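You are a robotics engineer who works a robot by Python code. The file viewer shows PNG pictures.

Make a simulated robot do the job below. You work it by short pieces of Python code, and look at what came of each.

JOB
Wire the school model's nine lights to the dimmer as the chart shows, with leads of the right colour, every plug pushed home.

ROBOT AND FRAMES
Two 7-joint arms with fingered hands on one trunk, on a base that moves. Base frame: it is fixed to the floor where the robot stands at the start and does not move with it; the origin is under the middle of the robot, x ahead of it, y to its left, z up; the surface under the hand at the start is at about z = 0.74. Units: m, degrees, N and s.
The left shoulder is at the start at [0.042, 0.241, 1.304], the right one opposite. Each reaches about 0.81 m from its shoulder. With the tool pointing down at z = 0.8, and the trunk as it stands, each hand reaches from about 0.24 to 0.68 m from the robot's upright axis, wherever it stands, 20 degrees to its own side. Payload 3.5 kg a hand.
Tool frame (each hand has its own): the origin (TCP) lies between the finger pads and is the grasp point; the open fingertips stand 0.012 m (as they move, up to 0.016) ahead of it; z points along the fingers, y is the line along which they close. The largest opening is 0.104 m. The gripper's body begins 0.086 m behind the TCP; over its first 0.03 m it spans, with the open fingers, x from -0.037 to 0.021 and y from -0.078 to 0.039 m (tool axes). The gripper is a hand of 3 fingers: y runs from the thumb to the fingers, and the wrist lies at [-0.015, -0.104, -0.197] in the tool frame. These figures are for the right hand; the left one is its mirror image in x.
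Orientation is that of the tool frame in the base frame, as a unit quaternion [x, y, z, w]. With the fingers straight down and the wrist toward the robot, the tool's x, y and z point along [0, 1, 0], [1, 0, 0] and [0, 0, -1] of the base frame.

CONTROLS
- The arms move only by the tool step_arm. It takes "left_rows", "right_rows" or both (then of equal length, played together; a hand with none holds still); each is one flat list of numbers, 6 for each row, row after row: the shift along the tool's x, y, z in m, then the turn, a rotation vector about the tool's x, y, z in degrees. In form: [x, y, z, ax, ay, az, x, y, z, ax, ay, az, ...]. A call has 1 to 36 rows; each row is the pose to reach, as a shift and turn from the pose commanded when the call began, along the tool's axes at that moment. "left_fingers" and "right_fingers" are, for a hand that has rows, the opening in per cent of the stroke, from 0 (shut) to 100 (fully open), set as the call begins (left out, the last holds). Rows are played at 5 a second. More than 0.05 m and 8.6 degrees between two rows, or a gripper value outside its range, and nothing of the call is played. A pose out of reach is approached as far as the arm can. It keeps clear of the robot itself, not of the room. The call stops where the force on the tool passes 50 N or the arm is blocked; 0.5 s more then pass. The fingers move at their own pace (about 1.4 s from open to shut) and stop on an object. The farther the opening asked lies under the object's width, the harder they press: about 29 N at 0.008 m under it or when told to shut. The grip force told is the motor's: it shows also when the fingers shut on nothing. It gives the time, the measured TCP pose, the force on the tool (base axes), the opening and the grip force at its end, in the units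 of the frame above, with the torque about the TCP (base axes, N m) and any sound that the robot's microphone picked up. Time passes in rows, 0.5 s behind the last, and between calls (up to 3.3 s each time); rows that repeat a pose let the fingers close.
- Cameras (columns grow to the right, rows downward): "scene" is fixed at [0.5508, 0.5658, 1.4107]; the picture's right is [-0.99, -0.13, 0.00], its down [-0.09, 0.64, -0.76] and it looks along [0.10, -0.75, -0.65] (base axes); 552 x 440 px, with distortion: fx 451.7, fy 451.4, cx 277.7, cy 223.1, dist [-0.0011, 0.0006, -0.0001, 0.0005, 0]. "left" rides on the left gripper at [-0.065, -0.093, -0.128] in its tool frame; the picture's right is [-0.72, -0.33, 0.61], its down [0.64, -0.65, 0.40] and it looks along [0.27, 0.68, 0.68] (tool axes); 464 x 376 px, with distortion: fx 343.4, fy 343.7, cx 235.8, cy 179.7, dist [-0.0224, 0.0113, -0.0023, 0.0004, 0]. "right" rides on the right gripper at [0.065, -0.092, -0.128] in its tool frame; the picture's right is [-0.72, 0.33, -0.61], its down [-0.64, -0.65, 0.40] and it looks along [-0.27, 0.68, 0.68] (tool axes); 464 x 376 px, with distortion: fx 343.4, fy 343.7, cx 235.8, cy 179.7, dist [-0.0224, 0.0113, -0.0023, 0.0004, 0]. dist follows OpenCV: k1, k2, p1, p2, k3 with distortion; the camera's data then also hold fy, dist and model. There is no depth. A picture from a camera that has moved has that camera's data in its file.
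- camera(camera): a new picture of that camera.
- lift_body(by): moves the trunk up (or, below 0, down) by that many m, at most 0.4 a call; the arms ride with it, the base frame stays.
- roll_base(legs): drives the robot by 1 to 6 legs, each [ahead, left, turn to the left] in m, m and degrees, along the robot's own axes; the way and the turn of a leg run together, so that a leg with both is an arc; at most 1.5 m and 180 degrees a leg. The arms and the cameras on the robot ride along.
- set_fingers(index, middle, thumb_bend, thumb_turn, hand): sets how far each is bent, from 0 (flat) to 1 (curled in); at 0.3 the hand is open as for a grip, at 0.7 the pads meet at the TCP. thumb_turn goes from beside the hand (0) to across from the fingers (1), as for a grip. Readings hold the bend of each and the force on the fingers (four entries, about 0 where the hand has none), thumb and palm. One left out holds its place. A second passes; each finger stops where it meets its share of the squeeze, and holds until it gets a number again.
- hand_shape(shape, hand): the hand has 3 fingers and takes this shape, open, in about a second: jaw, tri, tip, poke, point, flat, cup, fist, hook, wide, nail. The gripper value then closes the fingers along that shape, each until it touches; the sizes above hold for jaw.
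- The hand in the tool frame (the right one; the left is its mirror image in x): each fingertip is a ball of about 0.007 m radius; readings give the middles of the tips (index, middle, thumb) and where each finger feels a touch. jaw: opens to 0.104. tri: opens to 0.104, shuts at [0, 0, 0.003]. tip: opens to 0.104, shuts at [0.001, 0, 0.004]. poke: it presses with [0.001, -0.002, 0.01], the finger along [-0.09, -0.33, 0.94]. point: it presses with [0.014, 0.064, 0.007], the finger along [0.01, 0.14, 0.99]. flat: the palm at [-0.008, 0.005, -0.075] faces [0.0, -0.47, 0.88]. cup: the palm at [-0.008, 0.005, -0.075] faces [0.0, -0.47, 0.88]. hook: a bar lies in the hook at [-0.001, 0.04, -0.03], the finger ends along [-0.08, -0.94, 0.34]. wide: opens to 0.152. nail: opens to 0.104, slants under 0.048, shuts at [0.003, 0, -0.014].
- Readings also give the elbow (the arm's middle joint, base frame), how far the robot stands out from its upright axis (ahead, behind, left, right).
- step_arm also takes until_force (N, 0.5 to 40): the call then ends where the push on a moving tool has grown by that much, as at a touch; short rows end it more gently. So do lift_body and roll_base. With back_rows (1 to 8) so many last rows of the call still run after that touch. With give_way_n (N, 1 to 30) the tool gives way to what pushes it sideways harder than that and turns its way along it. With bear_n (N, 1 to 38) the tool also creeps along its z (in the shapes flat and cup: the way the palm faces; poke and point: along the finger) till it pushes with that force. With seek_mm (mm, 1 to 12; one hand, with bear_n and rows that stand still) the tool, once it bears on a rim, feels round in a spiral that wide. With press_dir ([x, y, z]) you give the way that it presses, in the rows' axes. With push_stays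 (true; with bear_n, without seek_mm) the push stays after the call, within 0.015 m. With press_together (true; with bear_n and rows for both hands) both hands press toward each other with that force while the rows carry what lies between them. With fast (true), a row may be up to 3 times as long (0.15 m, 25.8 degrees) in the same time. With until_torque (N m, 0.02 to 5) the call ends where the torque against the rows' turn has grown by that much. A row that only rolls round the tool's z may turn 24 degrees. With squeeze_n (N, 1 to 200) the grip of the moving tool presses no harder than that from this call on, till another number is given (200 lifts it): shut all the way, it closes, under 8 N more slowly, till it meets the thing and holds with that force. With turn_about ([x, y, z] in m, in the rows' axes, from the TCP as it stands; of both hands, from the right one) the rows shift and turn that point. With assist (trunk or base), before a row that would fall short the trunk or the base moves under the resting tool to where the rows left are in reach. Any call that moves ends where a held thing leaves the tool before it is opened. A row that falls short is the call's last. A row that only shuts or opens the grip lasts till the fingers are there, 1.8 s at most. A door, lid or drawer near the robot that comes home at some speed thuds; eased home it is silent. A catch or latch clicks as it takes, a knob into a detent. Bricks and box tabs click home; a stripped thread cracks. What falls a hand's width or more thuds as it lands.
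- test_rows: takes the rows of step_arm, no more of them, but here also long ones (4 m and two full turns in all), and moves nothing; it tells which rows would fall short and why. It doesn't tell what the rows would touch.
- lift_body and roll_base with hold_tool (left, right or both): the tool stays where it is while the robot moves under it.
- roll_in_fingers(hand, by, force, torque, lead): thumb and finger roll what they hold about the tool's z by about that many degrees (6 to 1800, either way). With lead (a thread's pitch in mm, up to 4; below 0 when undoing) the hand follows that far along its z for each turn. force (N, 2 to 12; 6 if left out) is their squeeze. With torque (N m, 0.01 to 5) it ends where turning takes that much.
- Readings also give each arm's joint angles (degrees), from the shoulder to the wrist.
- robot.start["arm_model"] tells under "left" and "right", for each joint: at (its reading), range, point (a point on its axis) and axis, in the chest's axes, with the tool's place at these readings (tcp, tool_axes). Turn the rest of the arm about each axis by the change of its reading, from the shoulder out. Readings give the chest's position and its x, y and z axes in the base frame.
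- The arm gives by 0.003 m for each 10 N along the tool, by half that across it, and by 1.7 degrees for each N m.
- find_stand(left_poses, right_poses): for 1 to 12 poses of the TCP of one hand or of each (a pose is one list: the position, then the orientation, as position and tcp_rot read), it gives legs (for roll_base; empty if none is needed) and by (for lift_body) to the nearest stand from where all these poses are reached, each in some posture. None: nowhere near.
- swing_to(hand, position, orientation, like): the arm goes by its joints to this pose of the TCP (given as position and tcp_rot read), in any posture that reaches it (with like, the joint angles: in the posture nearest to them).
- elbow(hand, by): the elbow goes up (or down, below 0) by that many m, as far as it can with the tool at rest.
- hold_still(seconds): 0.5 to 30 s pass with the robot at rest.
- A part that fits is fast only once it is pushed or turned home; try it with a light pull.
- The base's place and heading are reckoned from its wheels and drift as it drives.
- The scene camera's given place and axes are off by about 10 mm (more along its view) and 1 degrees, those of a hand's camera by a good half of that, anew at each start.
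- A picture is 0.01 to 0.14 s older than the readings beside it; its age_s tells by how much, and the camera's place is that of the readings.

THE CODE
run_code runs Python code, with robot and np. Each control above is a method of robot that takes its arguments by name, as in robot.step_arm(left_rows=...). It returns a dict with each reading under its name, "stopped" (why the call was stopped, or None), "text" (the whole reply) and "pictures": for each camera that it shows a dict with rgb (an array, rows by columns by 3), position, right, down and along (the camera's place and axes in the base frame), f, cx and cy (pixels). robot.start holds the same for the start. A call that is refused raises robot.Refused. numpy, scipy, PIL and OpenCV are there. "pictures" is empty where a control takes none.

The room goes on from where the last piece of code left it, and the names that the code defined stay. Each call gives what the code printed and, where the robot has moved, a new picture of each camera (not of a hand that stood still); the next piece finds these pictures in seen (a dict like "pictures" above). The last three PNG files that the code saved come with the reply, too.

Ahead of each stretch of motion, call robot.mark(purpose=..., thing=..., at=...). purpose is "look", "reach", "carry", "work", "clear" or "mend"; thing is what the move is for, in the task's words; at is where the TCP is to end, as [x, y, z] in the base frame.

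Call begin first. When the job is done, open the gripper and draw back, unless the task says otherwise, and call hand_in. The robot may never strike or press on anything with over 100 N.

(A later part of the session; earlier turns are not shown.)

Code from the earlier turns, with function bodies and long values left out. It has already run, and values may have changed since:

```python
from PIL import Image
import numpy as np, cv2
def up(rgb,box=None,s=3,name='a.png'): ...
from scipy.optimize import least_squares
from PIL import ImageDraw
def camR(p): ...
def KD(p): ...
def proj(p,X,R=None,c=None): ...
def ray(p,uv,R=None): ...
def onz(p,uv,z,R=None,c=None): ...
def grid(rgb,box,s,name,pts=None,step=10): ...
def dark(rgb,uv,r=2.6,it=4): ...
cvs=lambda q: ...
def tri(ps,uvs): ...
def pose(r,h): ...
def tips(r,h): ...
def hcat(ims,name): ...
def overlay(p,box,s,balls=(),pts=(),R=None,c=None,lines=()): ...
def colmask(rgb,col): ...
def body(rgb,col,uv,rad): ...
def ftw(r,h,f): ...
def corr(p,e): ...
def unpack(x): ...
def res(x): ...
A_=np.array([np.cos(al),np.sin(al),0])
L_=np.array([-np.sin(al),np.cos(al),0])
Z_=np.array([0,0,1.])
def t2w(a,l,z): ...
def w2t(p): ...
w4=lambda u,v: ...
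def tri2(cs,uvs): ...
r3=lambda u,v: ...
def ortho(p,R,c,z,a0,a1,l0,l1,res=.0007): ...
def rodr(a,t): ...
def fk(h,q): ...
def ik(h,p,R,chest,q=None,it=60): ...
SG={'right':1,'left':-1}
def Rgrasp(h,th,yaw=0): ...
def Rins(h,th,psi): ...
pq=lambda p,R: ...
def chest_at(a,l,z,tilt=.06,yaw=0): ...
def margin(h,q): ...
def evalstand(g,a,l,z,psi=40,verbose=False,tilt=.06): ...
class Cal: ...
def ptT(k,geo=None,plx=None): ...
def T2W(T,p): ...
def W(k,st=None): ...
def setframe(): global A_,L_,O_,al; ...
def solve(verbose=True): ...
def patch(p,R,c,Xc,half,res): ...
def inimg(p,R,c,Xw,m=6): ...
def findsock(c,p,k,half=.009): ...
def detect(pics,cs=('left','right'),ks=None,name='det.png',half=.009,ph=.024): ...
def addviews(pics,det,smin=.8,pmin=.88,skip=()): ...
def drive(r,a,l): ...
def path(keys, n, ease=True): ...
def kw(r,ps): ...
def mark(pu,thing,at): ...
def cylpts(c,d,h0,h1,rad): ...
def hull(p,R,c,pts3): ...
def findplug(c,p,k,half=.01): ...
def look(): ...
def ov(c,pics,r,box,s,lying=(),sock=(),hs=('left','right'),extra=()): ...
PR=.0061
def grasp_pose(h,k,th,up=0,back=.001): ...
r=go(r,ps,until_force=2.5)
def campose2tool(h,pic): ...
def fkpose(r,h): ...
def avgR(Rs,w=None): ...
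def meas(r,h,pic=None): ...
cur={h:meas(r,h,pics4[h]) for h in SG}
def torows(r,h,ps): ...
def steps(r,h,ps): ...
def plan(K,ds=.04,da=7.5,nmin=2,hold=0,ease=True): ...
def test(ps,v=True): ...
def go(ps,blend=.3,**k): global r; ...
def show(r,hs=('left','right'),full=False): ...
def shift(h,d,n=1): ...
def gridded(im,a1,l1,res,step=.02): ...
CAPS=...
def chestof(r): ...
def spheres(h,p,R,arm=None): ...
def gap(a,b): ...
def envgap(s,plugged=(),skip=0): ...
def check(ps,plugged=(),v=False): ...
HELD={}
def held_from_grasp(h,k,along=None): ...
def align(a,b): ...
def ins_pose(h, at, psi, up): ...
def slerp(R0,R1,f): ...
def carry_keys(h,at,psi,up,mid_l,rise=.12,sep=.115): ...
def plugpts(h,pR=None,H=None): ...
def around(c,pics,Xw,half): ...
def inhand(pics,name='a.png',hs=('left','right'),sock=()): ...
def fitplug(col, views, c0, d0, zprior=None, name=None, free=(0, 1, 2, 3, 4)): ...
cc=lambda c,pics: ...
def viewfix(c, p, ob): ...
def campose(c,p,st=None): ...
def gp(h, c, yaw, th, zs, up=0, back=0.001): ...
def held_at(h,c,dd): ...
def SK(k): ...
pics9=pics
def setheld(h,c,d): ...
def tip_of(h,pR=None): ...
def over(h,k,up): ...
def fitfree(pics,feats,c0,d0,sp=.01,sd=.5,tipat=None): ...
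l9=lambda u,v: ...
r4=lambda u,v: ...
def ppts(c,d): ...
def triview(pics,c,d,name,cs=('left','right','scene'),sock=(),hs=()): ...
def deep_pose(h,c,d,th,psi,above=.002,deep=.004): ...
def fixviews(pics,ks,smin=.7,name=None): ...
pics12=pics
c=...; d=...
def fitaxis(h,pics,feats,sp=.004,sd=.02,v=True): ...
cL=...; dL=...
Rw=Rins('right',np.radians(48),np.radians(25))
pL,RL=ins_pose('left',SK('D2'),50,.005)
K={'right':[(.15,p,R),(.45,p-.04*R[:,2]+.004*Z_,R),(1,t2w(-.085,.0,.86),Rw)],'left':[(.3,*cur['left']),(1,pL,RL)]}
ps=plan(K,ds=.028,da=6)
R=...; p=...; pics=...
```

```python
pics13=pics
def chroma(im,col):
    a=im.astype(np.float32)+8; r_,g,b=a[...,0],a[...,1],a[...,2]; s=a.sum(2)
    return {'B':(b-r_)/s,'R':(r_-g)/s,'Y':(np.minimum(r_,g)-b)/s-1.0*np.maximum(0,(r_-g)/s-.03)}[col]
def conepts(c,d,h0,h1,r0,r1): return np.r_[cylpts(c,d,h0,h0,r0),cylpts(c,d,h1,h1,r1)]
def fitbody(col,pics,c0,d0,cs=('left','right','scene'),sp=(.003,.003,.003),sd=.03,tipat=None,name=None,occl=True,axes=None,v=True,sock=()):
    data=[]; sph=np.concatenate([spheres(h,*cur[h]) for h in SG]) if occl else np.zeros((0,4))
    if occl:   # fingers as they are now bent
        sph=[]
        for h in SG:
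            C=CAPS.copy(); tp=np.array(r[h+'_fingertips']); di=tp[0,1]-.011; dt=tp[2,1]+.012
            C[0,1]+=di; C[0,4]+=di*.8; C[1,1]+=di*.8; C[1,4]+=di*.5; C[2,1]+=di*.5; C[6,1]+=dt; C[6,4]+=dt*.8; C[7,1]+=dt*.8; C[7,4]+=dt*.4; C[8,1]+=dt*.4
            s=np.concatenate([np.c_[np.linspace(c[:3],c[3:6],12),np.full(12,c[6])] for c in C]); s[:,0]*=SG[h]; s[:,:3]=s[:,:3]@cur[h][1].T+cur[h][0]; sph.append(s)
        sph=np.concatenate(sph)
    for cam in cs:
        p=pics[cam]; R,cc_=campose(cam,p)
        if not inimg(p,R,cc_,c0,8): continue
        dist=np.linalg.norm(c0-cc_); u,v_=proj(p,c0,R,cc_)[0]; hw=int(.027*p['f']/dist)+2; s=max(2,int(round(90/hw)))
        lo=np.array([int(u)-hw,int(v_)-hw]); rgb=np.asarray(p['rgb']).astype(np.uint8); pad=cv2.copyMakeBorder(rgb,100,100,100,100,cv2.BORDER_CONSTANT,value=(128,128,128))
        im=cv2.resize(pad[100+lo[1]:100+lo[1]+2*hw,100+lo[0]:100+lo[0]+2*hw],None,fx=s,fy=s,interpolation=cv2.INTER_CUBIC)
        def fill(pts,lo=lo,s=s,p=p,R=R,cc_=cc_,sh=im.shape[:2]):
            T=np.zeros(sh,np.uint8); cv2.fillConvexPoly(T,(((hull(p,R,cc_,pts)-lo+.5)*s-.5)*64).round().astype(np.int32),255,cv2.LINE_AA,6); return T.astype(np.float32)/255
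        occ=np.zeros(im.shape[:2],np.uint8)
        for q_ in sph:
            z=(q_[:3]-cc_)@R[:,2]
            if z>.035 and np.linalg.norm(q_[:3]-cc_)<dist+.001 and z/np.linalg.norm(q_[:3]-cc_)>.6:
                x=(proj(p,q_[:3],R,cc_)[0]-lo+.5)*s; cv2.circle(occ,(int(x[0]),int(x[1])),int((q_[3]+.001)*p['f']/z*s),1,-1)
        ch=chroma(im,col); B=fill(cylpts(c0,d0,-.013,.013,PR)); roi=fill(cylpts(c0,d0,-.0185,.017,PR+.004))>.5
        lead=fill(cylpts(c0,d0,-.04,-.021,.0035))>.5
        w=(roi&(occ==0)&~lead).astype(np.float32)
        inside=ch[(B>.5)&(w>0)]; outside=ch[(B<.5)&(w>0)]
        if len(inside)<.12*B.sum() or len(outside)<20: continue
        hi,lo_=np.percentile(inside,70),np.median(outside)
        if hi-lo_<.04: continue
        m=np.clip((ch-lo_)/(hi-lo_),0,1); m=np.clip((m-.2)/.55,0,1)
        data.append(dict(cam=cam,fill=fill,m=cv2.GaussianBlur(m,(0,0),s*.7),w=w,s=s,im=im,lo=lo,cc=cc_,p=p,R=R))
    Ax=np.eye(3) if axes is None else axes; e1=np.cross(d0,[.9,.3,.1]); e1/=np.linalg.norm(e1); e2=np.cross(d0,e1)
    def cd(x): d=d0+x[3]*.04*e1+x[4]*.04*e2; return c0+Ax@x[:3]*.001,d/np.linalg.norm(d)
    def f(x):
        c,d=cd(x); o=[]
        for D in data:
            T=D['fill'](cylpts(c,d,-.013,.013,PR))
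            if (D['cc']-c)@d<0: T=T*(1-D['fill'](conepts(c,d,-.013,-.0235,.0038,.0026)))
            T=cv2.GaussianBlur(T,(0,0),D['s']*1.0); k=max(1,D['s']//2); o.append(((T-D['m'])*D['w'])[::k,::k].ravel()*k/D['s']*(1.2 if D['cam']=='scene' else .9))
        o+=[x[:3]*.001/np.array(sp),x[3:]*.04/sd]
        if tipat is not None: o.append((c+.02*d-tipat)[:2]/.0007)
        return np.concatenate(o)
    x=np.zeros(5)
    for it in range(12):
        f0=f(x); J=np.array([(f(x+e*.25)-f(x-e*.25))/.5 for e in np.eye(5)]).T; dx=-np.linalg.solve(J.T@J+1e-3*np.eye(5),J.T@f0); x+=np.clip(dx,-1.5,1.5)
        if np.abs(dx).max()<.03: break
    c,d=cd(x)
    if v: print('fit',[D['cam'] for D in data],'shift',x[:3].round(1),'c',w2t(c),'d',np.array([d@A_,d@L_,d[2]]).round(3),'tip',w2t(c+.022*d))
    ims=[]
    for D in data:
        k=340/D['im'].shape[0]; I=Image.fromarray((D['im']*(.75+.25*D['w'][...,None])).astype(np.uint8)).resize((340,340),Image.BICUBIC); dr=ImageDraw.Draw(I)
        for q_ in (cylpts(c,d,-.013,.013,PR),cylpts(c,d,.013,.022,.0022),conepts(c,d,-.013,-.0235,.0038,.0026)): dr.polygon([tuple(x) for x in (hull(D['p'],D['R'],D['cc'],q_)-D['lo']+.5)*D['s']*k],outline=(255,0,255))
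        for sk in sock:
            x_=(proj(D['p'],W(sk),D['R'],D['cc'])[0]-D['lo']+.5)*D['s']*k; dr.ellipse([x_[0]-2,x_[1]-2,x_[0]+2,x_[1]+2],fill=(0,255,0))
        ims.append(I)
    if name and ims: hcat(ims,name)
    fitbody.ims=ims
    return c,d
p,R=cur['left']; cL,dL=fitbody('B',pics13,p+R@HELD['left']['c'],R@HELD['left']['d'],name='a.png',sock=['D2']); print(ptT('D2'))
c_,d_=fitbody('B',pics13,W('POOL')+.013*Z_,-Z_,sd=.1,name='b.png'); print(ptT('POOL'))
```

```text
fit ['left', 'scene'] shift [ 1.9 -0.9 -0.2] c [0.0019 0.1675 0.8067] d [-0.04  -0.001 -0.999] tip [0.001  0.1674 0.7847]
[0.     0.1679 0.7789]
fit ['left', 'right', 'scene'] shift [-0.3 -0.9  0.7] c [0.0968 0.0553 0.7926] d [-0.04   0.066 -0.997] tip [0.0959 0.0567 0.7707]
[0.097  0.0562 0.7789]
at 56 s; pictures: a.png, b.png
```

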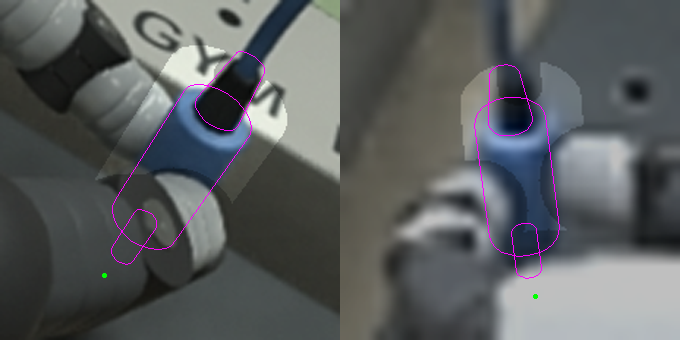

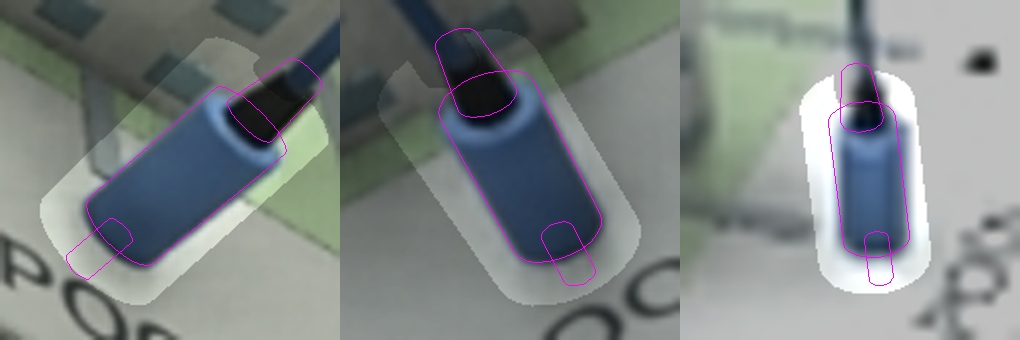

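```python
def chroma(im,col):
    a=im.astype(np.float32); r_,g,b=a[...,0],a[...,1],a[...,2]; s=a.sum(2)+150
    return {'B':(b-r_)/s,'R':(r_-g)/s,'Y':(np.minimum(r_,g)-b)/s-1.0*np.maximum(0,(r_-g)/s-.03)}[col]
c_,d_=fitbody('B',pics13,W('POOL')+.013*Z_,-Z_,sd=.1)
p,R=cur['left']; cL,dL=fitbody('B',pics13,p+R@HELD['left']['c'],R@HELD['left']['d'],sock=['D2']); setheld('left',cL,dL)
def SK(k): return W(k)
ps=plan({'left':[(.4,*over('left','D2',.0025)),(1,*over('left','D2',-.0025))]},ds=.002,ease=False)
mark('work','blue lead plug into dimmer 2',ps['left'][-1][0]); go(ps,blend=0,until_force=1.5); show(r,('left',)); print(w2t(tip_of('left')))
q,pics=look(); fixviews(pics,['LABS','YARD','GYM','D3','D4','D1'],.6); p,R=cur['left']; cL,dL=fitbody('B',pics,p+R@HELD['left']['c'],R@HELD['left']['d'],sock=['D2'],name='a.png')
```

```text
fit ['left', 'right', 'scene'] shift [-0.4 -0.9  0.7] c [0.0967 0.0553 0.7926] d [-0.011  0.056 -0.998] tip [0.0965 0.0566 0.7707]
fit ['left', 'scene'] shift [ 1.5 -0.8 -0. ] c [0.0015 0.1675 0.807 ] d [-0.03  -0.001 -1.   ] tip [0.0008 0.1675 0.785 ]
t 57.5 stopped stopped in row 5 (left hand): the held thing left the tool; the commanded pose is now the measured one []
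  left tcp [-0.0055  0.175   0.8005] cur [-0.0048  0.1749  0.8005] F [0.1, -0.3, 0.8] T [-0.03, 0.0, -0.01] w 0.0 g 6.2 ff [0.0, 0.0, 0.0, 0.0, 0.0, 0.1]
      tips [-0.0008, 0.005, 0.0039] [0.0004, -0.0077, 0.002] touch None
[-0.0003  0.168   0.7777]
left ['LABS', 'GYM', 'D3'] [-1.097  -0.1843 -0.2053]
right ['YARD', 'D3', 'D4'] [ 0.7608 -0.3632 -0.2952]
fit ['left', 'scene'] shift [ 7.4 -5.9 -0.2] c [0.0085 0.1632 0.7995] d [-0.039 -0.016 -0.999] tip [0.0076 0.1628 0.7775]
at 58 s; pictures: scene, left, a.png
```

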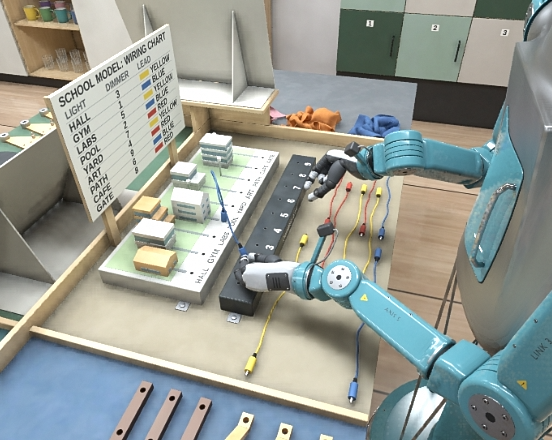

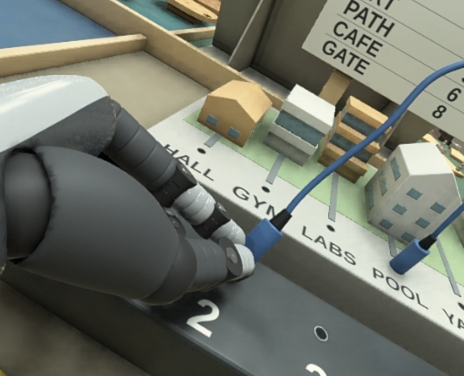

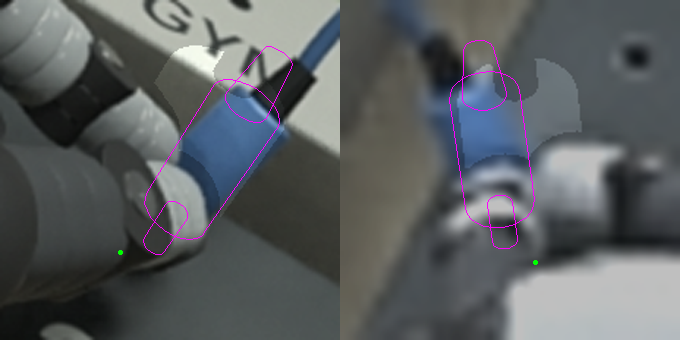

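```python
pics14=pics
f_=A_*np.cos(np.radians(50))-L_*np.sin(np.radians(50)); d0=-Z_*np.cos(.42)-f_*np.sin(.42); c0=W('D2')-.002*Z_-.022*d0
cL,dL=fitbody('B',pics14,c0,d0,sd=.2,sock=['D2'])
cL,dL=fitbody('B',pics14,cL,dL,sd=.2,sock=['D2'],name='a.png')
triview(pics14,cL,dL,'b.png',cs=('left','scene'),sock=['D2'])
```

```text
fit ['left', 'scene'] shift [3.2 2.2 1.8] c [0.0086 0.1637 0.7988] d [-0.447  0.511 -0.734] tip [-0.0012  0.175   0.7826]
fit ['left', 'scene'] shift [-0.8 -0.2 -0.2] c [0.0078 0.1633 0.7986] d [-0.684  0.359 -0.634] tip [-0.0072  0.1713  0.7847]
at 58 s; pictures: a.png, b.png
```

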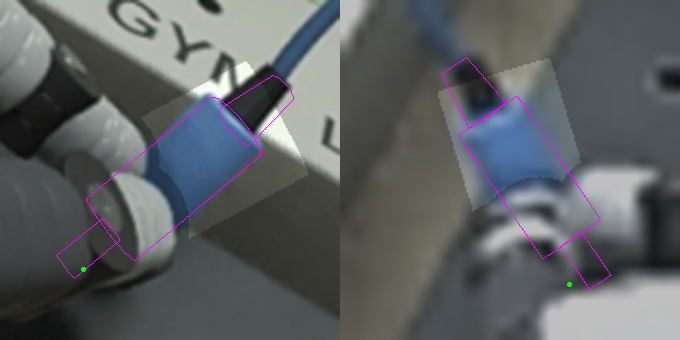

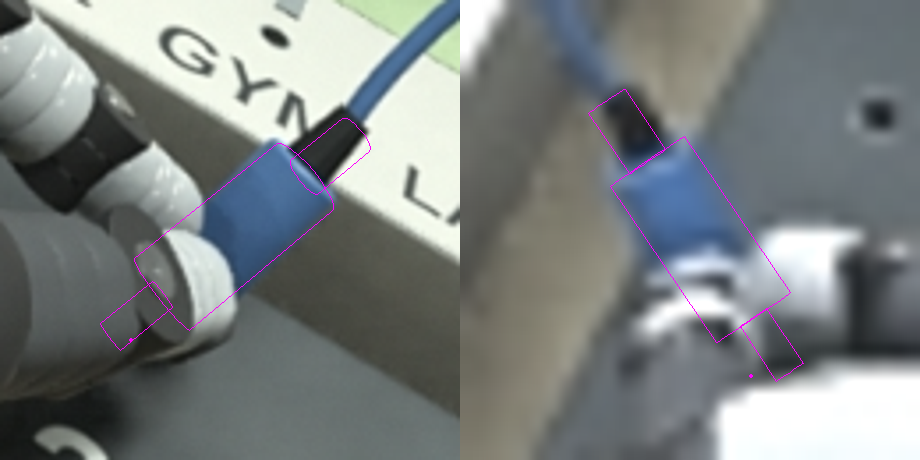

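```python
def tv2uv(pics,cam,c,x,y):
    R,cc_=campose(cam,pics[cam]); hw=int(.033*pics[cam]['f']/np.linalg.norm(c-cc_)); b=around(cam,pics,c,hw); s=230/hw
    return (b[0]+x/s-.5,b[1]+y/s-.5)
fe=[('left',-.013,tv2uv(pics14,'left',cL,305,176),.5),('left',-.0235,tv2uv(pics14,'left',cL,356,117),.6),('scene',-.013,tv2uv(pics14,'scene',cL,192,166),.6),('scene',-.0235,tv2uv(pics14,'scene',cL,162,103),.7)]
c,d=fitfree(pics14,fe,c0,d0)
c,d=fitfree(pics14,fe,c0,d0,tipat=W('D2'))
triview(pics14,c,d,'b.png',cs=('left','scene'),sock=['D2'])
```

```text
res [ 0.3 -0.5 -0.8  0.8  0.2 -1.  -0.2 -0.9  0.4 -0.1 -0.   0.   0.5] 
c [0.0097 0.1611 0.7968] d [-0.4681  0.1688 -0.8674] tilt 29.8 tip [-0.0006  0.1648  0.7777]
res [-0.6 -1.3  0.   1.5  0.1 -0.9 -0.2 -1.   0.4  0.1  0.  -0.1  0.5 -0.3 -1.2] 
c [0.0094 0.1622 0.7971] d [-0.4802  0.2281 -0.847 ] tilt 32.1 tip [-0.0011  0.1672  0.7785]
at 58 s; pictures: b.png
```

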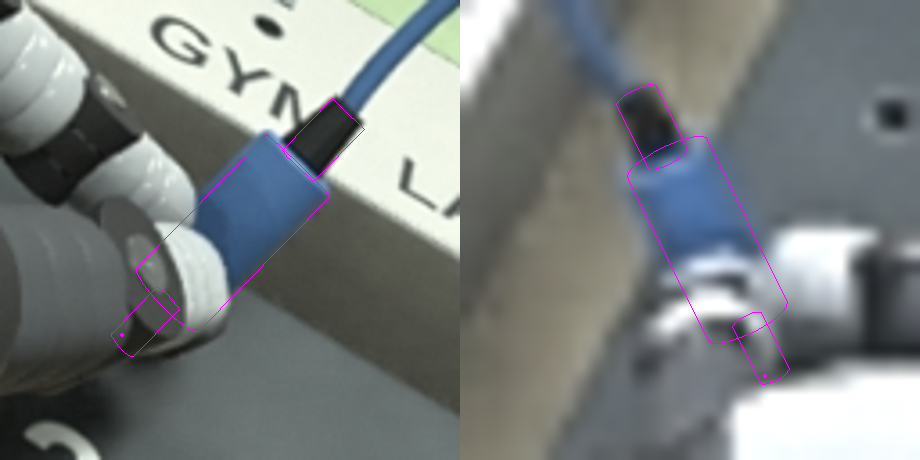

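```python
pR,H=deep_pose('left',c,d,np.radians(30),42,deep=.0047)
ps=plan({'left':[(.2,*cur['left']),(1,*pR)]},ds=.004,da=6); check(ps,['POOL'])
if test(ps):
    mark('mend','blue lead plug in dimmer 2',pR[0]); go(ps,left_fingers=24); show(r,('left',))
    q,pics=look(); fixviews(pics,['LABS','YARD','GYM','D3','D4','D1'],.6); c2,d2=fitbody('B',pics,c,d,sd=.06,sock=['D2'],name='b.png'); triview(pics,c2,d2,'a.png',hs=('left',),cs=('left','scene'),sock=['D2'])
    p,R=cur['left']; print(R.T@(c2-p),R.T@d2)
```

```text
hand gap 0.039 joint margin 16.2 env {'right': [(0.0775, 'box0'), (0.1078, 'box12'), (0.1507, 'box1')], 'left': [(0.0106, 'box0'), (0.0389, 'box1'), (0.0486, 'box12')]}
11 rows: every row is in reach
t 61.0 stopped None []
  left tcp [0.0096 0.1634 0.8023] cur [0.0097 0.1641 0.8026] F [0.1, 0.6, -0.4] T [0.01, -0.02, 0.0] w 0.0253 g 0.0 ff [0.1, 0.0, 0.0, 0.0, 0.0, 0.1]
      tips [0.0001, 0.0186, 0.0045] [-0.0001, -0.0199, 0.0023] touch None
left ['LABS', 'GYM'] [ 0.2739 -0.434  -1.427 ]
right ['YARD', 'D3', 'D4'] [ 0.8701 -0.2458 -0.4652]
fit ['left'] shift [12.1  0.6 -4.2] c [0.0213 0.1644 0.7929] d [-0.44   0.178 -0.881] tip [0.0116 0.1683 0.7735]
[-0.0036  0.009   0.0116] [ 0.8277 -0.0076  0.5611]
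at 61 s; pictures: scene, left, b.png, a.png
```

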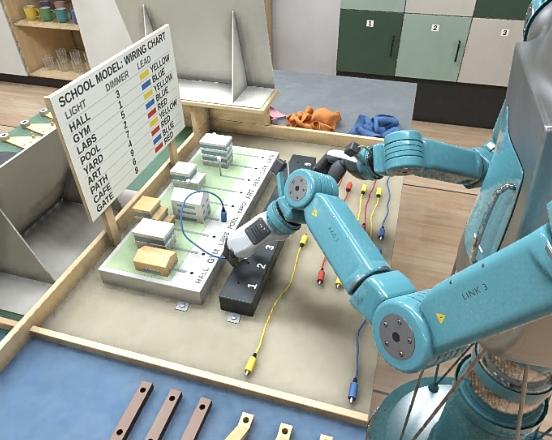

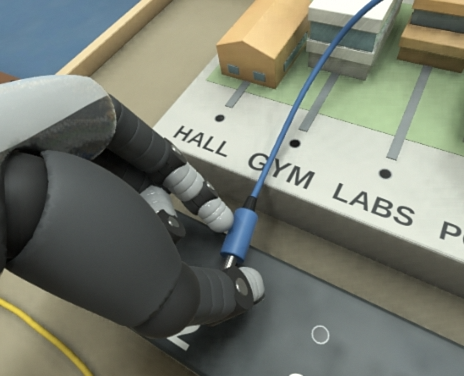

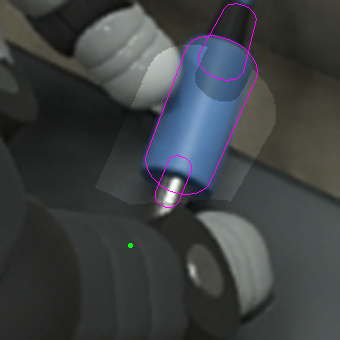

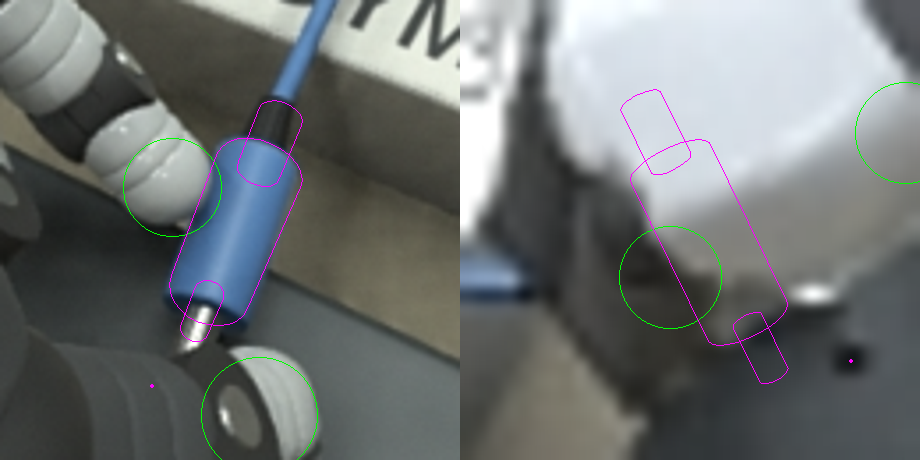

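```python
pics15=pics
grid(pics15['left']['rgb'],(200,180,290,290),9,'a.png',step=5)
grid(pics15['scene']['rgb'],(170,180,260,280),10,'b.png',step=5)
up(pics15['right']['rgb'],None,2,'c.png')
```

```text
at 61 s; pictures: a.png, b.png, c.png
```

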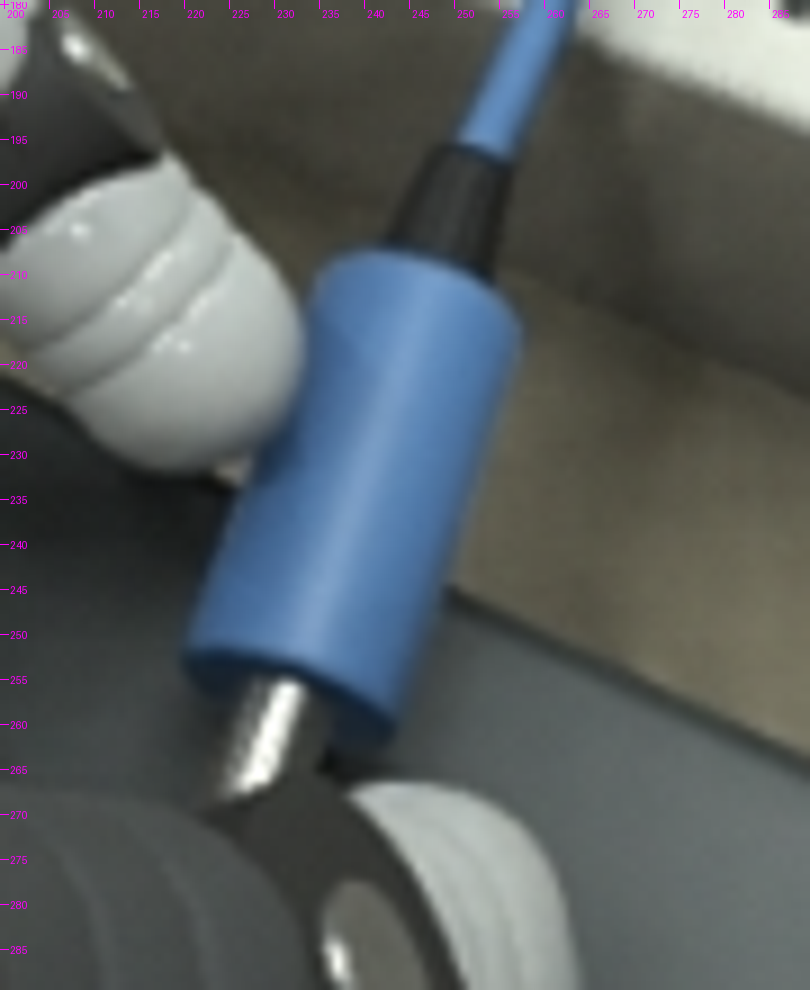

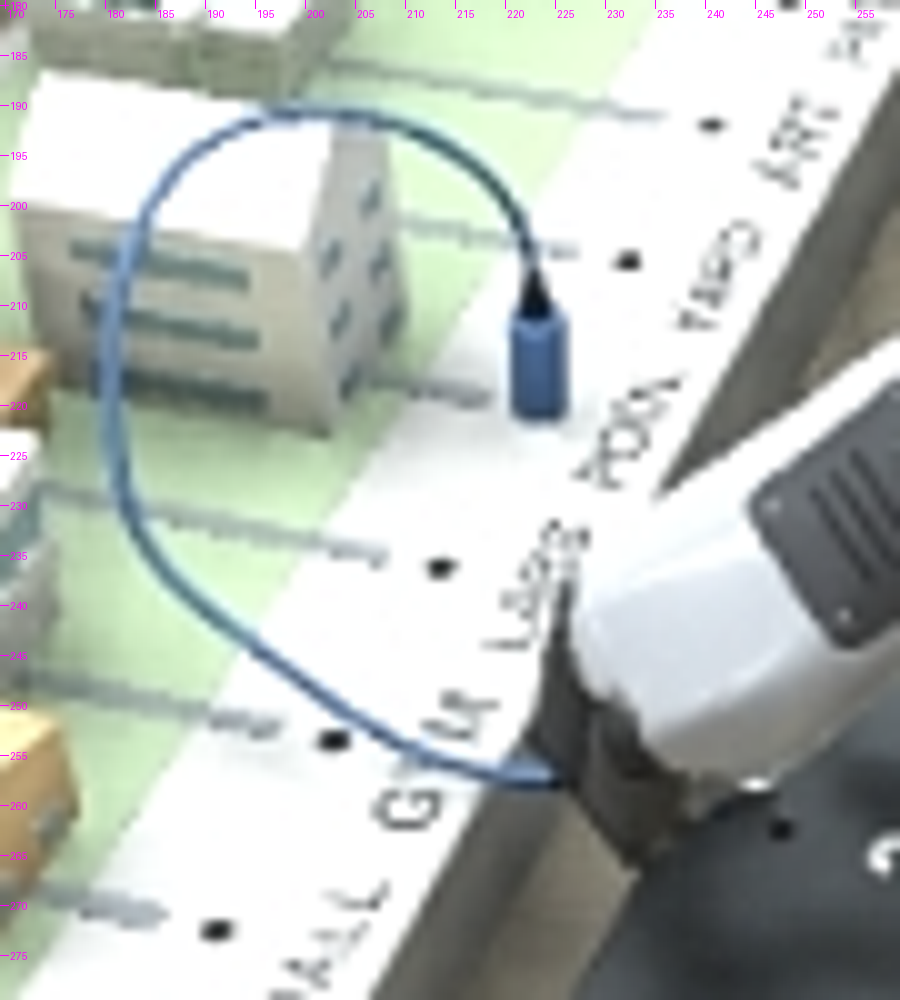

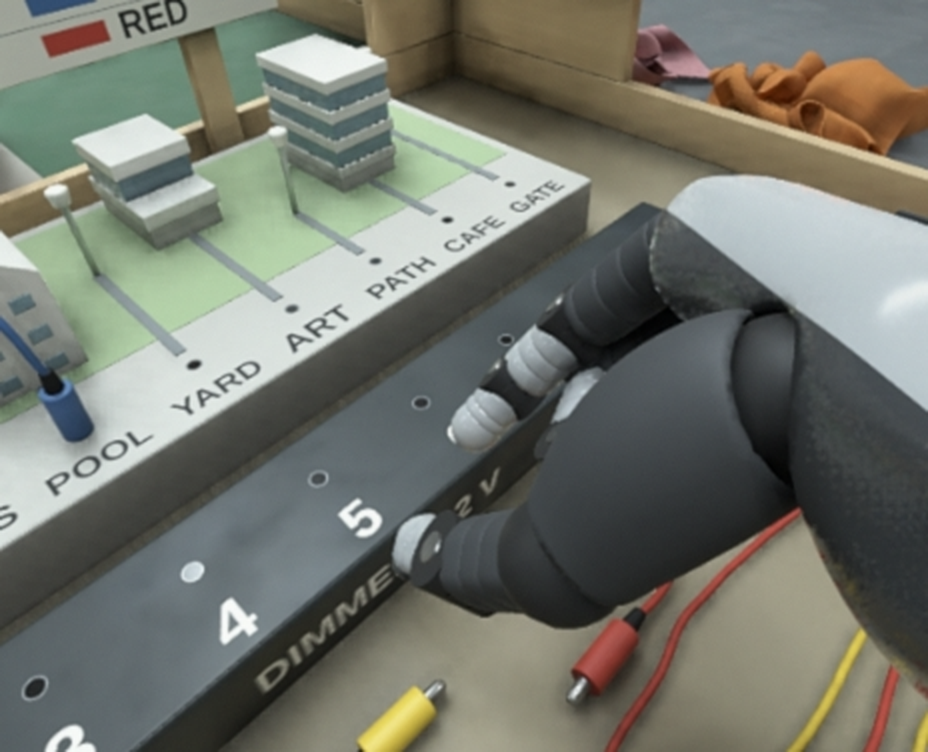

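```python
pc=campose('left',pics15['left'])
for z in(.785,.787):
    Q=onz(pics15['left'],[(231.3,257.3),(246,214.5),(253.5,198)],z,*pc); print(w2t(Q),np.linalg.norm(Q[0]-Q[1]))
Q=onz(pics15['left'],[(231.3,257.3),(246,214.5)],.7853,*pc); c0=Q.mean(0); d0=(Q[0]-Q[1])/np.linalg.norm(Q[0]-Q[1])
c,d=fitfree(pics15,[('left',.013,(231.3,257.3),.5),('left',-.013,(246,214.5),.5),('left',-.0235,(253.7,197.5),.6),('scene',-.0235,(227.5,257.7),2)],c0,d0,sp=.002,sd=.1)
triview(pics15,c,d,'a.png',cs=('left','scene'),sock=['D2'])
def free_pose(h,c,d,th,roll,above=.004,deep=.0045):
    # pinch on a plug with axis d; roll 0: the hand straight over it
    dn=-Z_-(-Z_@d)*d; dn/=np.linalg.norm(dn); dn=rodr(d,roll)@dn
    z=np.sin(th)*d+np.cos(th)*dn; x=-SG[h]*(np.cos(th)*d-np.sin(th)*dn); R=np.array([x,np.cross(z,x),z]).T
    ct=np.array([0,-.001,deep])+above*(R.T@d)
    return (c-R@ct,R),dict(c=ct,d=R.T@d,th=th)
ch=chestof(r)
for t_ in(15,22,30):
    for ro in(0,15,30,45):
        pR,H=free_pose('left',c,d,np.radians(t_),np.radians(ro),.006); q,e,pts=ik('left',*pR,ch,np.radians(r['left_joint angles']),it=120)
        print(t_,ro,round(e,4),np.degrees(q).round(),'wrist',w2t(pts[5]).round(2),envgap(spheres('left',*pR),['POOL']))
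```

```text
[[0.0113 0.1646 0.785 ]
 [0.0361 0.1696 0.785 ]
 [0.0471 0.1708 0.785 ]] 0.02528357201354592
[[0.0108 0.164  0.787 ]
 [0.0352 0.1689 0.787 ]
 [0.0461 0.1701 0.787 ]] 0.02497607039052337
res [-0.6  0.4  1.9 -1.1 -1.6  0.9 -1.3 -0.3  0.1 -0.  -0.1 -0.1 -0.2] 
c [0.0238 0.1669 0.7851] d [-0.9833 -0.1813  0.0129] tilt 90.7 tip [0.0022 0.1629 0.7854]
15 0 0.1193 [  74.  -23.  -24.    2.   -7. -101.  130.] wrist [0.03 0.18 1.  ] [(-0.0006, 'box0'), (0.0152, 'box5'), (0.021, 'box1')]
15 15 0.064 [ 76. -23. -22.   2.   1. -93. 124.] wrist [0.04 0.18 1.01] [(-0.0031, 'box0'), (0.0221, 'box1'), (0.0335, 'box12')]
15 30 0.0219 [ 76. -22. -21.   2.  13. -85. 116.] wrist [0.04 0.2  1.01] [(-0.0042, 'box0'), (0.0224, 'box1'), (0.0306, 'box12')]
15 45 0.0013 [ 71. -14. -40.  11.  43. -82. 109.] wrist [0.06 0.24 1.  ] [(-0.004, 'box0'), (0.0169, 'box1'), (0.0282, 'box12')]
22 0 0.1204 [  74.  -23.  -22.    2.   -5. -104.  126.] wrist [0.03 0.18 1.  ] [(-0.0006, 'box0'), (0.0049, 'box5'), (0.0199, 'box1')]
22 15 0.0704 [ 76. -23. -20.   2.   2. -96. 119.] wrist [0.04 0.18 1.02] [(-0.0031, 'box0'), (0.0219, 'box1'), (0.0335, 'box12')]
22 30 0.0387 [ 76. -21. -18.   2.  12. -88. 111.] wrist [0.05 0.2  1.02] [(-0.0043, 'box0'), (0.018, 'box1'), (0.0307, 'box12')]
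22 45 0.0205 [ 74. -16. -21.   5.  26. -84. 102.] wrist [0.06 0.25 1.  ] [(-0.004, 'box0'), (0.0116, 'box1'), (0.0282, 'box12')]
30 0 0.1267 [  75.  -23.  -21.    2.   -4. -107.  122.] wrist [0.03 0.18 1.01] [(-0.003, 'box5'), (-0.0006, 'box0'), (0.0177, 'box1')]
30 15 0.0841 [ 76. -23. -19.   2.   3. -99. 115.] wrist [0.04 0.18 1.02] [(-0.0031, 'box0'), (0.0202, 'box1'), (0.0279, 'box5')]
30 30 0.0587 [ 76. -20. -17.   2.  12. -93. 106.] wrist [0.05 0.21 1.01] [(-0.0044, 'box0'), (0.0128, 'box1'), (0.0307, 'box12')]
30 45 0.0414 [ 74. -15. -18.   5.  23. -89.  97.] wrist [0.06 0.25 1.  ] [(-0.0041, 'box0'), (0.0053, 'box1'), (0.0283, 'box12')]
at 61 s; pictures: a.png
```

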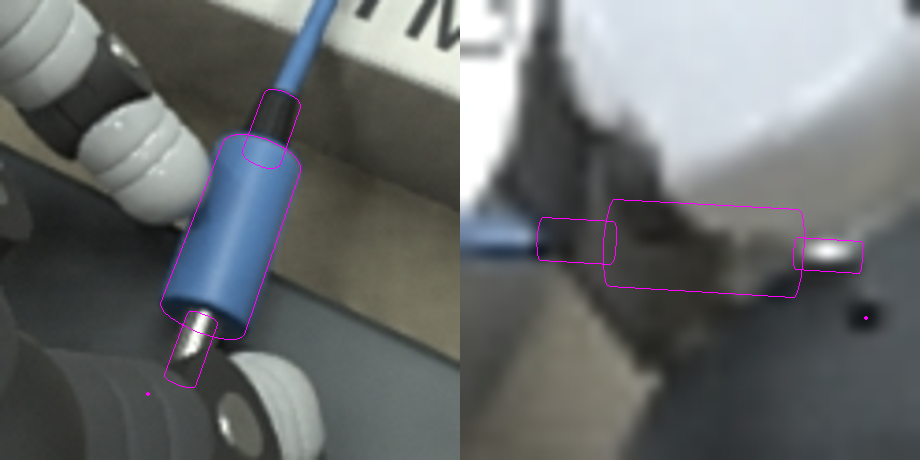

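```python
cB,dB=c.copy(),d.copy()
for t_ in(-20,-30,-40):
    for ro in(0,10,20):
        pR,H=free_pose('left',cB,dB,np.radians(t_),np.radians(ro),.006,.006); q,e,pts=ik('left',*pR,ch,np.radians(r['left_joint angles']),it=120)
        print(t_,ro,round(e,4),np.degrees(q).round(),'wrist',w2t(pts[5]).round(2),envgap(spheres('left',*pR),['POOL']),round(gap(spheres('left',*pR,pts),spheres('right',*cur['right'])),3))
print(r['left_joint angles'])
```

```text
-20 0 0.151 [ 67. -23. -48.   5.  -7. -91. 155.] wrist [0.   0.17 0.95] [(0.0006, 'box0'), (0.0228, 'box1'), (0.038, 'box12')] 0.058
-20 10 0.0209 [ 62. -23. -55.  26.   4. -94. 155.] wrist [-0.03  0.1   0.98] [(-0.0013, 'box0'), (0.0235, 'box1'), (0.0359, 'box12')] 0.043
-20 20 0.0 [ 49. -19. -38.  49. -11. -97. 149.] wrist [-0.04  0.12  1.  ] [(-0.003, 'box0'), (0.0243, 'box1'), (0.0338, 'box12')] 0.05
-30 0 0.174 [ 67. -23. -58.   2.  -5. -85. 164.] wrist [-0.    0.18  0.94] [(0.0005, 'box0'), (0.0232, 'box1'), (0.0379, 'box12')] 0.025
-30 10 0.0145 [ 52. -23. -47.  37. -18. -96. 159.] wrist [-0.06  0.09  0.97] [(-0.0014, 'box0'), (0.0239, 'box1'), (0.0358, 'box12')] 0.02
-30 20 0.0 [ 42. -21. -36.  55. -26. -94. 153.] wrist [-0.07  0.11  0.98] [(-0.0031, 'box0'), (0.0247, 'box1'), (0.0338, 'box12')] 0.023
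-40 0 0.1169 [ 56. -23. -60.  17. -17. -93. 171.] wrist [-0.06  0.12  0.9 ] [(0.0004, 'box0'), (0.0235, 'box1'), (0.0378, 'box12')] -0.01
-40 10 0.0214 [ 46. -23. -47.  40. -30. -94. 166.] wrist [-0.09  0.08  0.94] [(-0.0016, 'box0'), (0.0242, 'box1'), (0.0357, 'box12')] 0.009
-40 20 0.0 [ 37. -23. -36.  56. -37. -90. 161.] wrist [-0.1   0.1   0.96] [(-0.0033, 'box0'), (0.0249, 'box1'), (0.0337, 'box12')] 0.004
[33.1, -3.0, -46.7, 84.2, -16.1, -83.5, 108.2]
at 61 s; pictures: none, as the robot has not moved
```

```python
for dy in(-15,-22):
  for t_ in(-15,-25):
    for ro in(5,12):
        d1=rodr(Z_,np.radians(dy))@dB; d1[2]=0; d1/=np.linalg.norm(d1)
        pR,H=free_pose('left',cB-.004*dB,d1,np.radians(t_),np.radians(ro),0,.007); q,e,pts=ik('left',*pR,ch,np.radians(r['left_joint angles']),it=120)
        print(dy,t_,ro,round(e,4),np.degrees(q).round(),'wrist',w2t(pts[5]).round(2),envgap(spheres('left',*pR),['POOL']),round(gap(spheres('left',*pR,pts),spheres('right',*cur['right'])),3))
```

```text
-15 -15 5 0.0 [ 59. -21. -59.  35.   3. -96. 140.] wrist [-0.05  0.09  0.99] [(0.001, 'box0'), (0.0257, 'box1'), (0.038, 'box12')] 0.03
-15 -15 12 0.0 [ 55. -16. -52.  47.   1. -98. 138.] wrist [-0.04  0.11  1.  ] [(-0.0003, 'box0'), (0.0254, 'box1'), (0.0365, 'box12')] 0.048
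-15 -25 5 0.0 [ 47. -20. -48.  48. -21. -97. 141.] wrist [-0.08  0.09  0.97] [(0.0008, 'box0'), (0.026, 'box1'), (0.0378, 'box12')] 0.012
-15 -25 12 0.0 [ 44. -17. -44.  57. -20. -96. 139.] wrist [-0.08  0.11  0.98] [(-0.0005, 'box0'), (0.0257, 'box1'), (0.0364, 'box12')] 0.021
-22 -15 5 0.0 [ 56. -17. -57.  44.  -2. -97. 133.] wrist [-0.06  0.1   0.99] [(0.0018, 'box0'), (0.0243, 'box1'), (0.038, 'box12')] 0.032
-22 -15 12 0.0 [ 53. -13. -53.  53.   1. -97. 132.] wrist [-0.05  0.12  1.  ] [(0.0006, 'box0'), (0.024, 'box1'), (0.0365, 'box12')] 0.047
-22 -25 5 0.0 [ 44. -17. -48.  56. -23. -95. 134.] wrist [-0.09  0.1   0.97] [(0.0015, 'box0'), (0.0246, 'box1'), (0.0378, 'box12')] 0.01
-22 -25 12 0.0 [ 42. -14. -45.  63. -19. -94. 132.] wrist [-0.08  0.12  0.98] [(0.0003, 'box0'), (0.0243, 'box1'), (0.0364, 'box12')] 0.023
at 61 s; pictures: none, as the robot has not moved
```

```python
d1=rodr(Z_,np.radians(-19))@dB; d1[2]=0; d1/=np.linalg.norm(d1)
pG,H=free_pose('left',cB-.003*dB,d1,np.radians(-18),np.radians(12),0,.007)
p,R=cur['left']
K={'left':[(.25,p+.012*Z_,slerp(R,pG[1],.12)),(.8,pG[0]+.022*Z_,pG[1]),(1,pG[0]+.008*Z_,pG[1])],'right':[(.7,t2w(-.11,-.01,.85),Rins('right',np.radians(50),np.radians(75))),(1,t2w(-.11,-.01,.85),Rins('right',np.radians(50),np.radians(75)))]}
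ps=plan(K,ds=.02,da=7); check(ps,['POOL'])
if test(ps):
    mark('mend','blue lead plug for dimmer 2',pG[0]); go(ps,left_fingers=26); show(r,full=True)
    q,pics=look(); fixviews(pics,['LABS','YARD','GYM','HALL','D3','D4','D1'],.6); c2,d2=fitbody('B',pics,cB,dB,sd=.1,name='b.png'); triview(pics,c2,d2,'a.png',hs=('left',),sock=['D2'])
```

```text
hand gap 0.043 joint margin 7.4 env {'right': [(0.0775, 'box0'), (0.0982, 'box12'), (0.152, 'box1')], 'left': [(0.007, 'box0'), (0.028, 'box1'), (0.0445, 'box12')]}
14 rows: every row is in reach
t 64.2 stopped None []
  left tcp [0.0245 0.1705 0.7998] cur [0.0248 0.1703 0.7995] F [0.0, -0.2, 0.0] T [0.02, 0.03, -0.02] w 0.0278 g 0.1 ff [0.0, 0.0, 0.1, 0.0, 0.0, 0.0]
      tips [-0.0001, 0.0212, 0.0042] [0.0007, -0.0212, 0.0024] touch None
      q [58.7, -8.2, -68.1, 57.0, 15.4, -98.2, 144.9] elbow [-0.226  0.345  1.027]
  right tcp [-0.1103 -0.0109  0.8483] cur [-0.1101 -0.0103  0.8495] F [0.2, 0.3, 0.0] T [0.01, 0.01, 0.02] w 0.0258 g 0.1 ff [0.0, 0.0, 0.0, 0.0, 0.1, 0.0]
      tips [0.0002, 0.0193, 0.004] [-0.0005, -0.0204, 0.0036] touch None
      q [4.1, 56.1, -32.0, 128.4, 14.3, -41.5, 90.9] elbow [-0.445 -0.311  1.021]
left ['LABS', 'GYM', 'HALL'] [ 0.3656 -0.419   0.8645]
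right ['LABS', 'YARD', 'GYM', 'D3', 'D4'] [-0.3215 -0.5757 -0.3851]
fit ['left', 'right', 'scene'] shift [0.7 1.6 2.3] c [0.0244 0.1686 0.7874] d [-0.984 -0.178 -0.016] tip [0.0027 0.1647 0.7871]
at 64 s; pictures: scene, right, left, b.png, a.png
```

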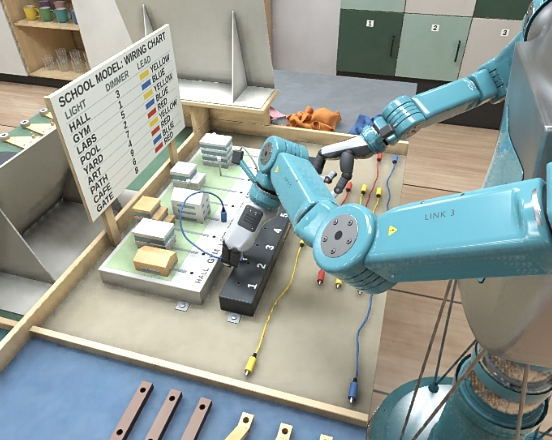

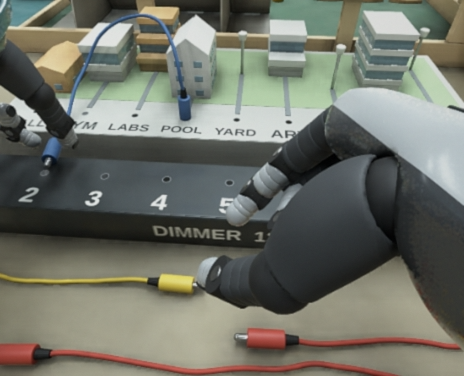

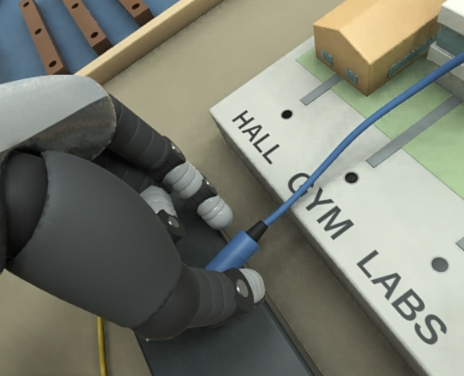

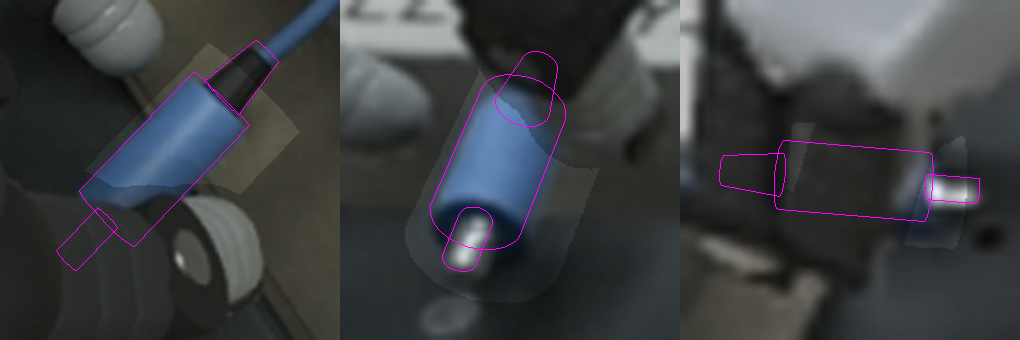

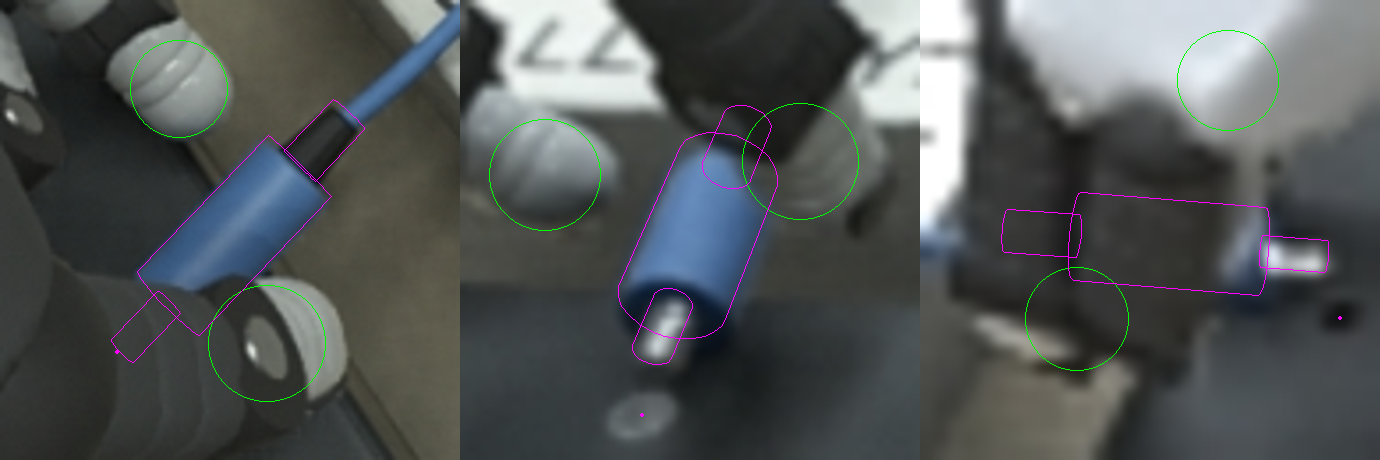

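```python
ps=plan({'left':[(1,pG[0]-.002*Z_+.001*A_,pG[1])]},ds=.004,ease=False)
mark('mend','blue lead plug for dimmer 2',pG[0]); go(ps,blend=0,until_force=2.5); show(r,('left',))
go({'left':shift('left',[0,0,0],2)},blend=0,left_fingers=0,squeeze_n=8); show(r,('left',))
q,pics=look(); fixviews(pics,['LABS','YARD','GYM','HALL','D3','D4','D1'],.6); c2,d2=fitbody('B',pics,cB,d1,sd=.15,cs=('left','right'),name='b.png'); triview(pics,c2,d2,'a.png',hs=('left',),sock=['D2'])
p,R=cur['left']; print(R.T@(c2-p),R.T@d2)
```

```text
t 65.3 stopped None []
  left tcp [0.0254 0.1712 0.7896] cur [0.026  0.1701 0.7894] F [-0.8, 0.9, 0.1] T [-0.02, -0.01, 0.0] w 0.0278 g 0.0 ff [0.1, 0.1, 0.0, 0.1, 0.0, 0.1]
      tips [-0.0001, 0.0212, 0.0042] [0.0007, -0.0212, 0.0024] touch None
t 66.9 stopped None []
  left tcp [0.0253 0.1709 0.7895] cur [0.026  0.1701 0.7894] F [-0.1, 0.4, 0.9] T [0.01, -0.01, -0.02] w 0.012 g 4.0 ff [3.4, 0.1, 0.1, 0.0, 3.0, 0.0]
      tips [-0.001, 0.0121, 0.0037] [-0.0006, -0.0119, 0.0028] touch [[-0.0011, 0.0068, 0.0047], None, [0.0006, -0.006, 0.0037]]
left ['LABS', 'GYM', 'HALL'] [ 0.6493 -0.5575  1.3902]
right ['LABS', 'YARD', 'GYM', 'D3', 'D4'] [-0.5336 -0.717  -0.045 ]
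fit ['left', 'right'] shift [0.9 2.6 4.6] c [0.0243 0.1696 0.7897] d [-0.999  0.031 -0.026] tip [0.0024 0.1703 0.7892]
[ 0.0014 -0.0008 -0.0006] [ 0.9596 -0.1103 -0.2589]
at 67 s; pictures: scene, left, b.png, a.png
```

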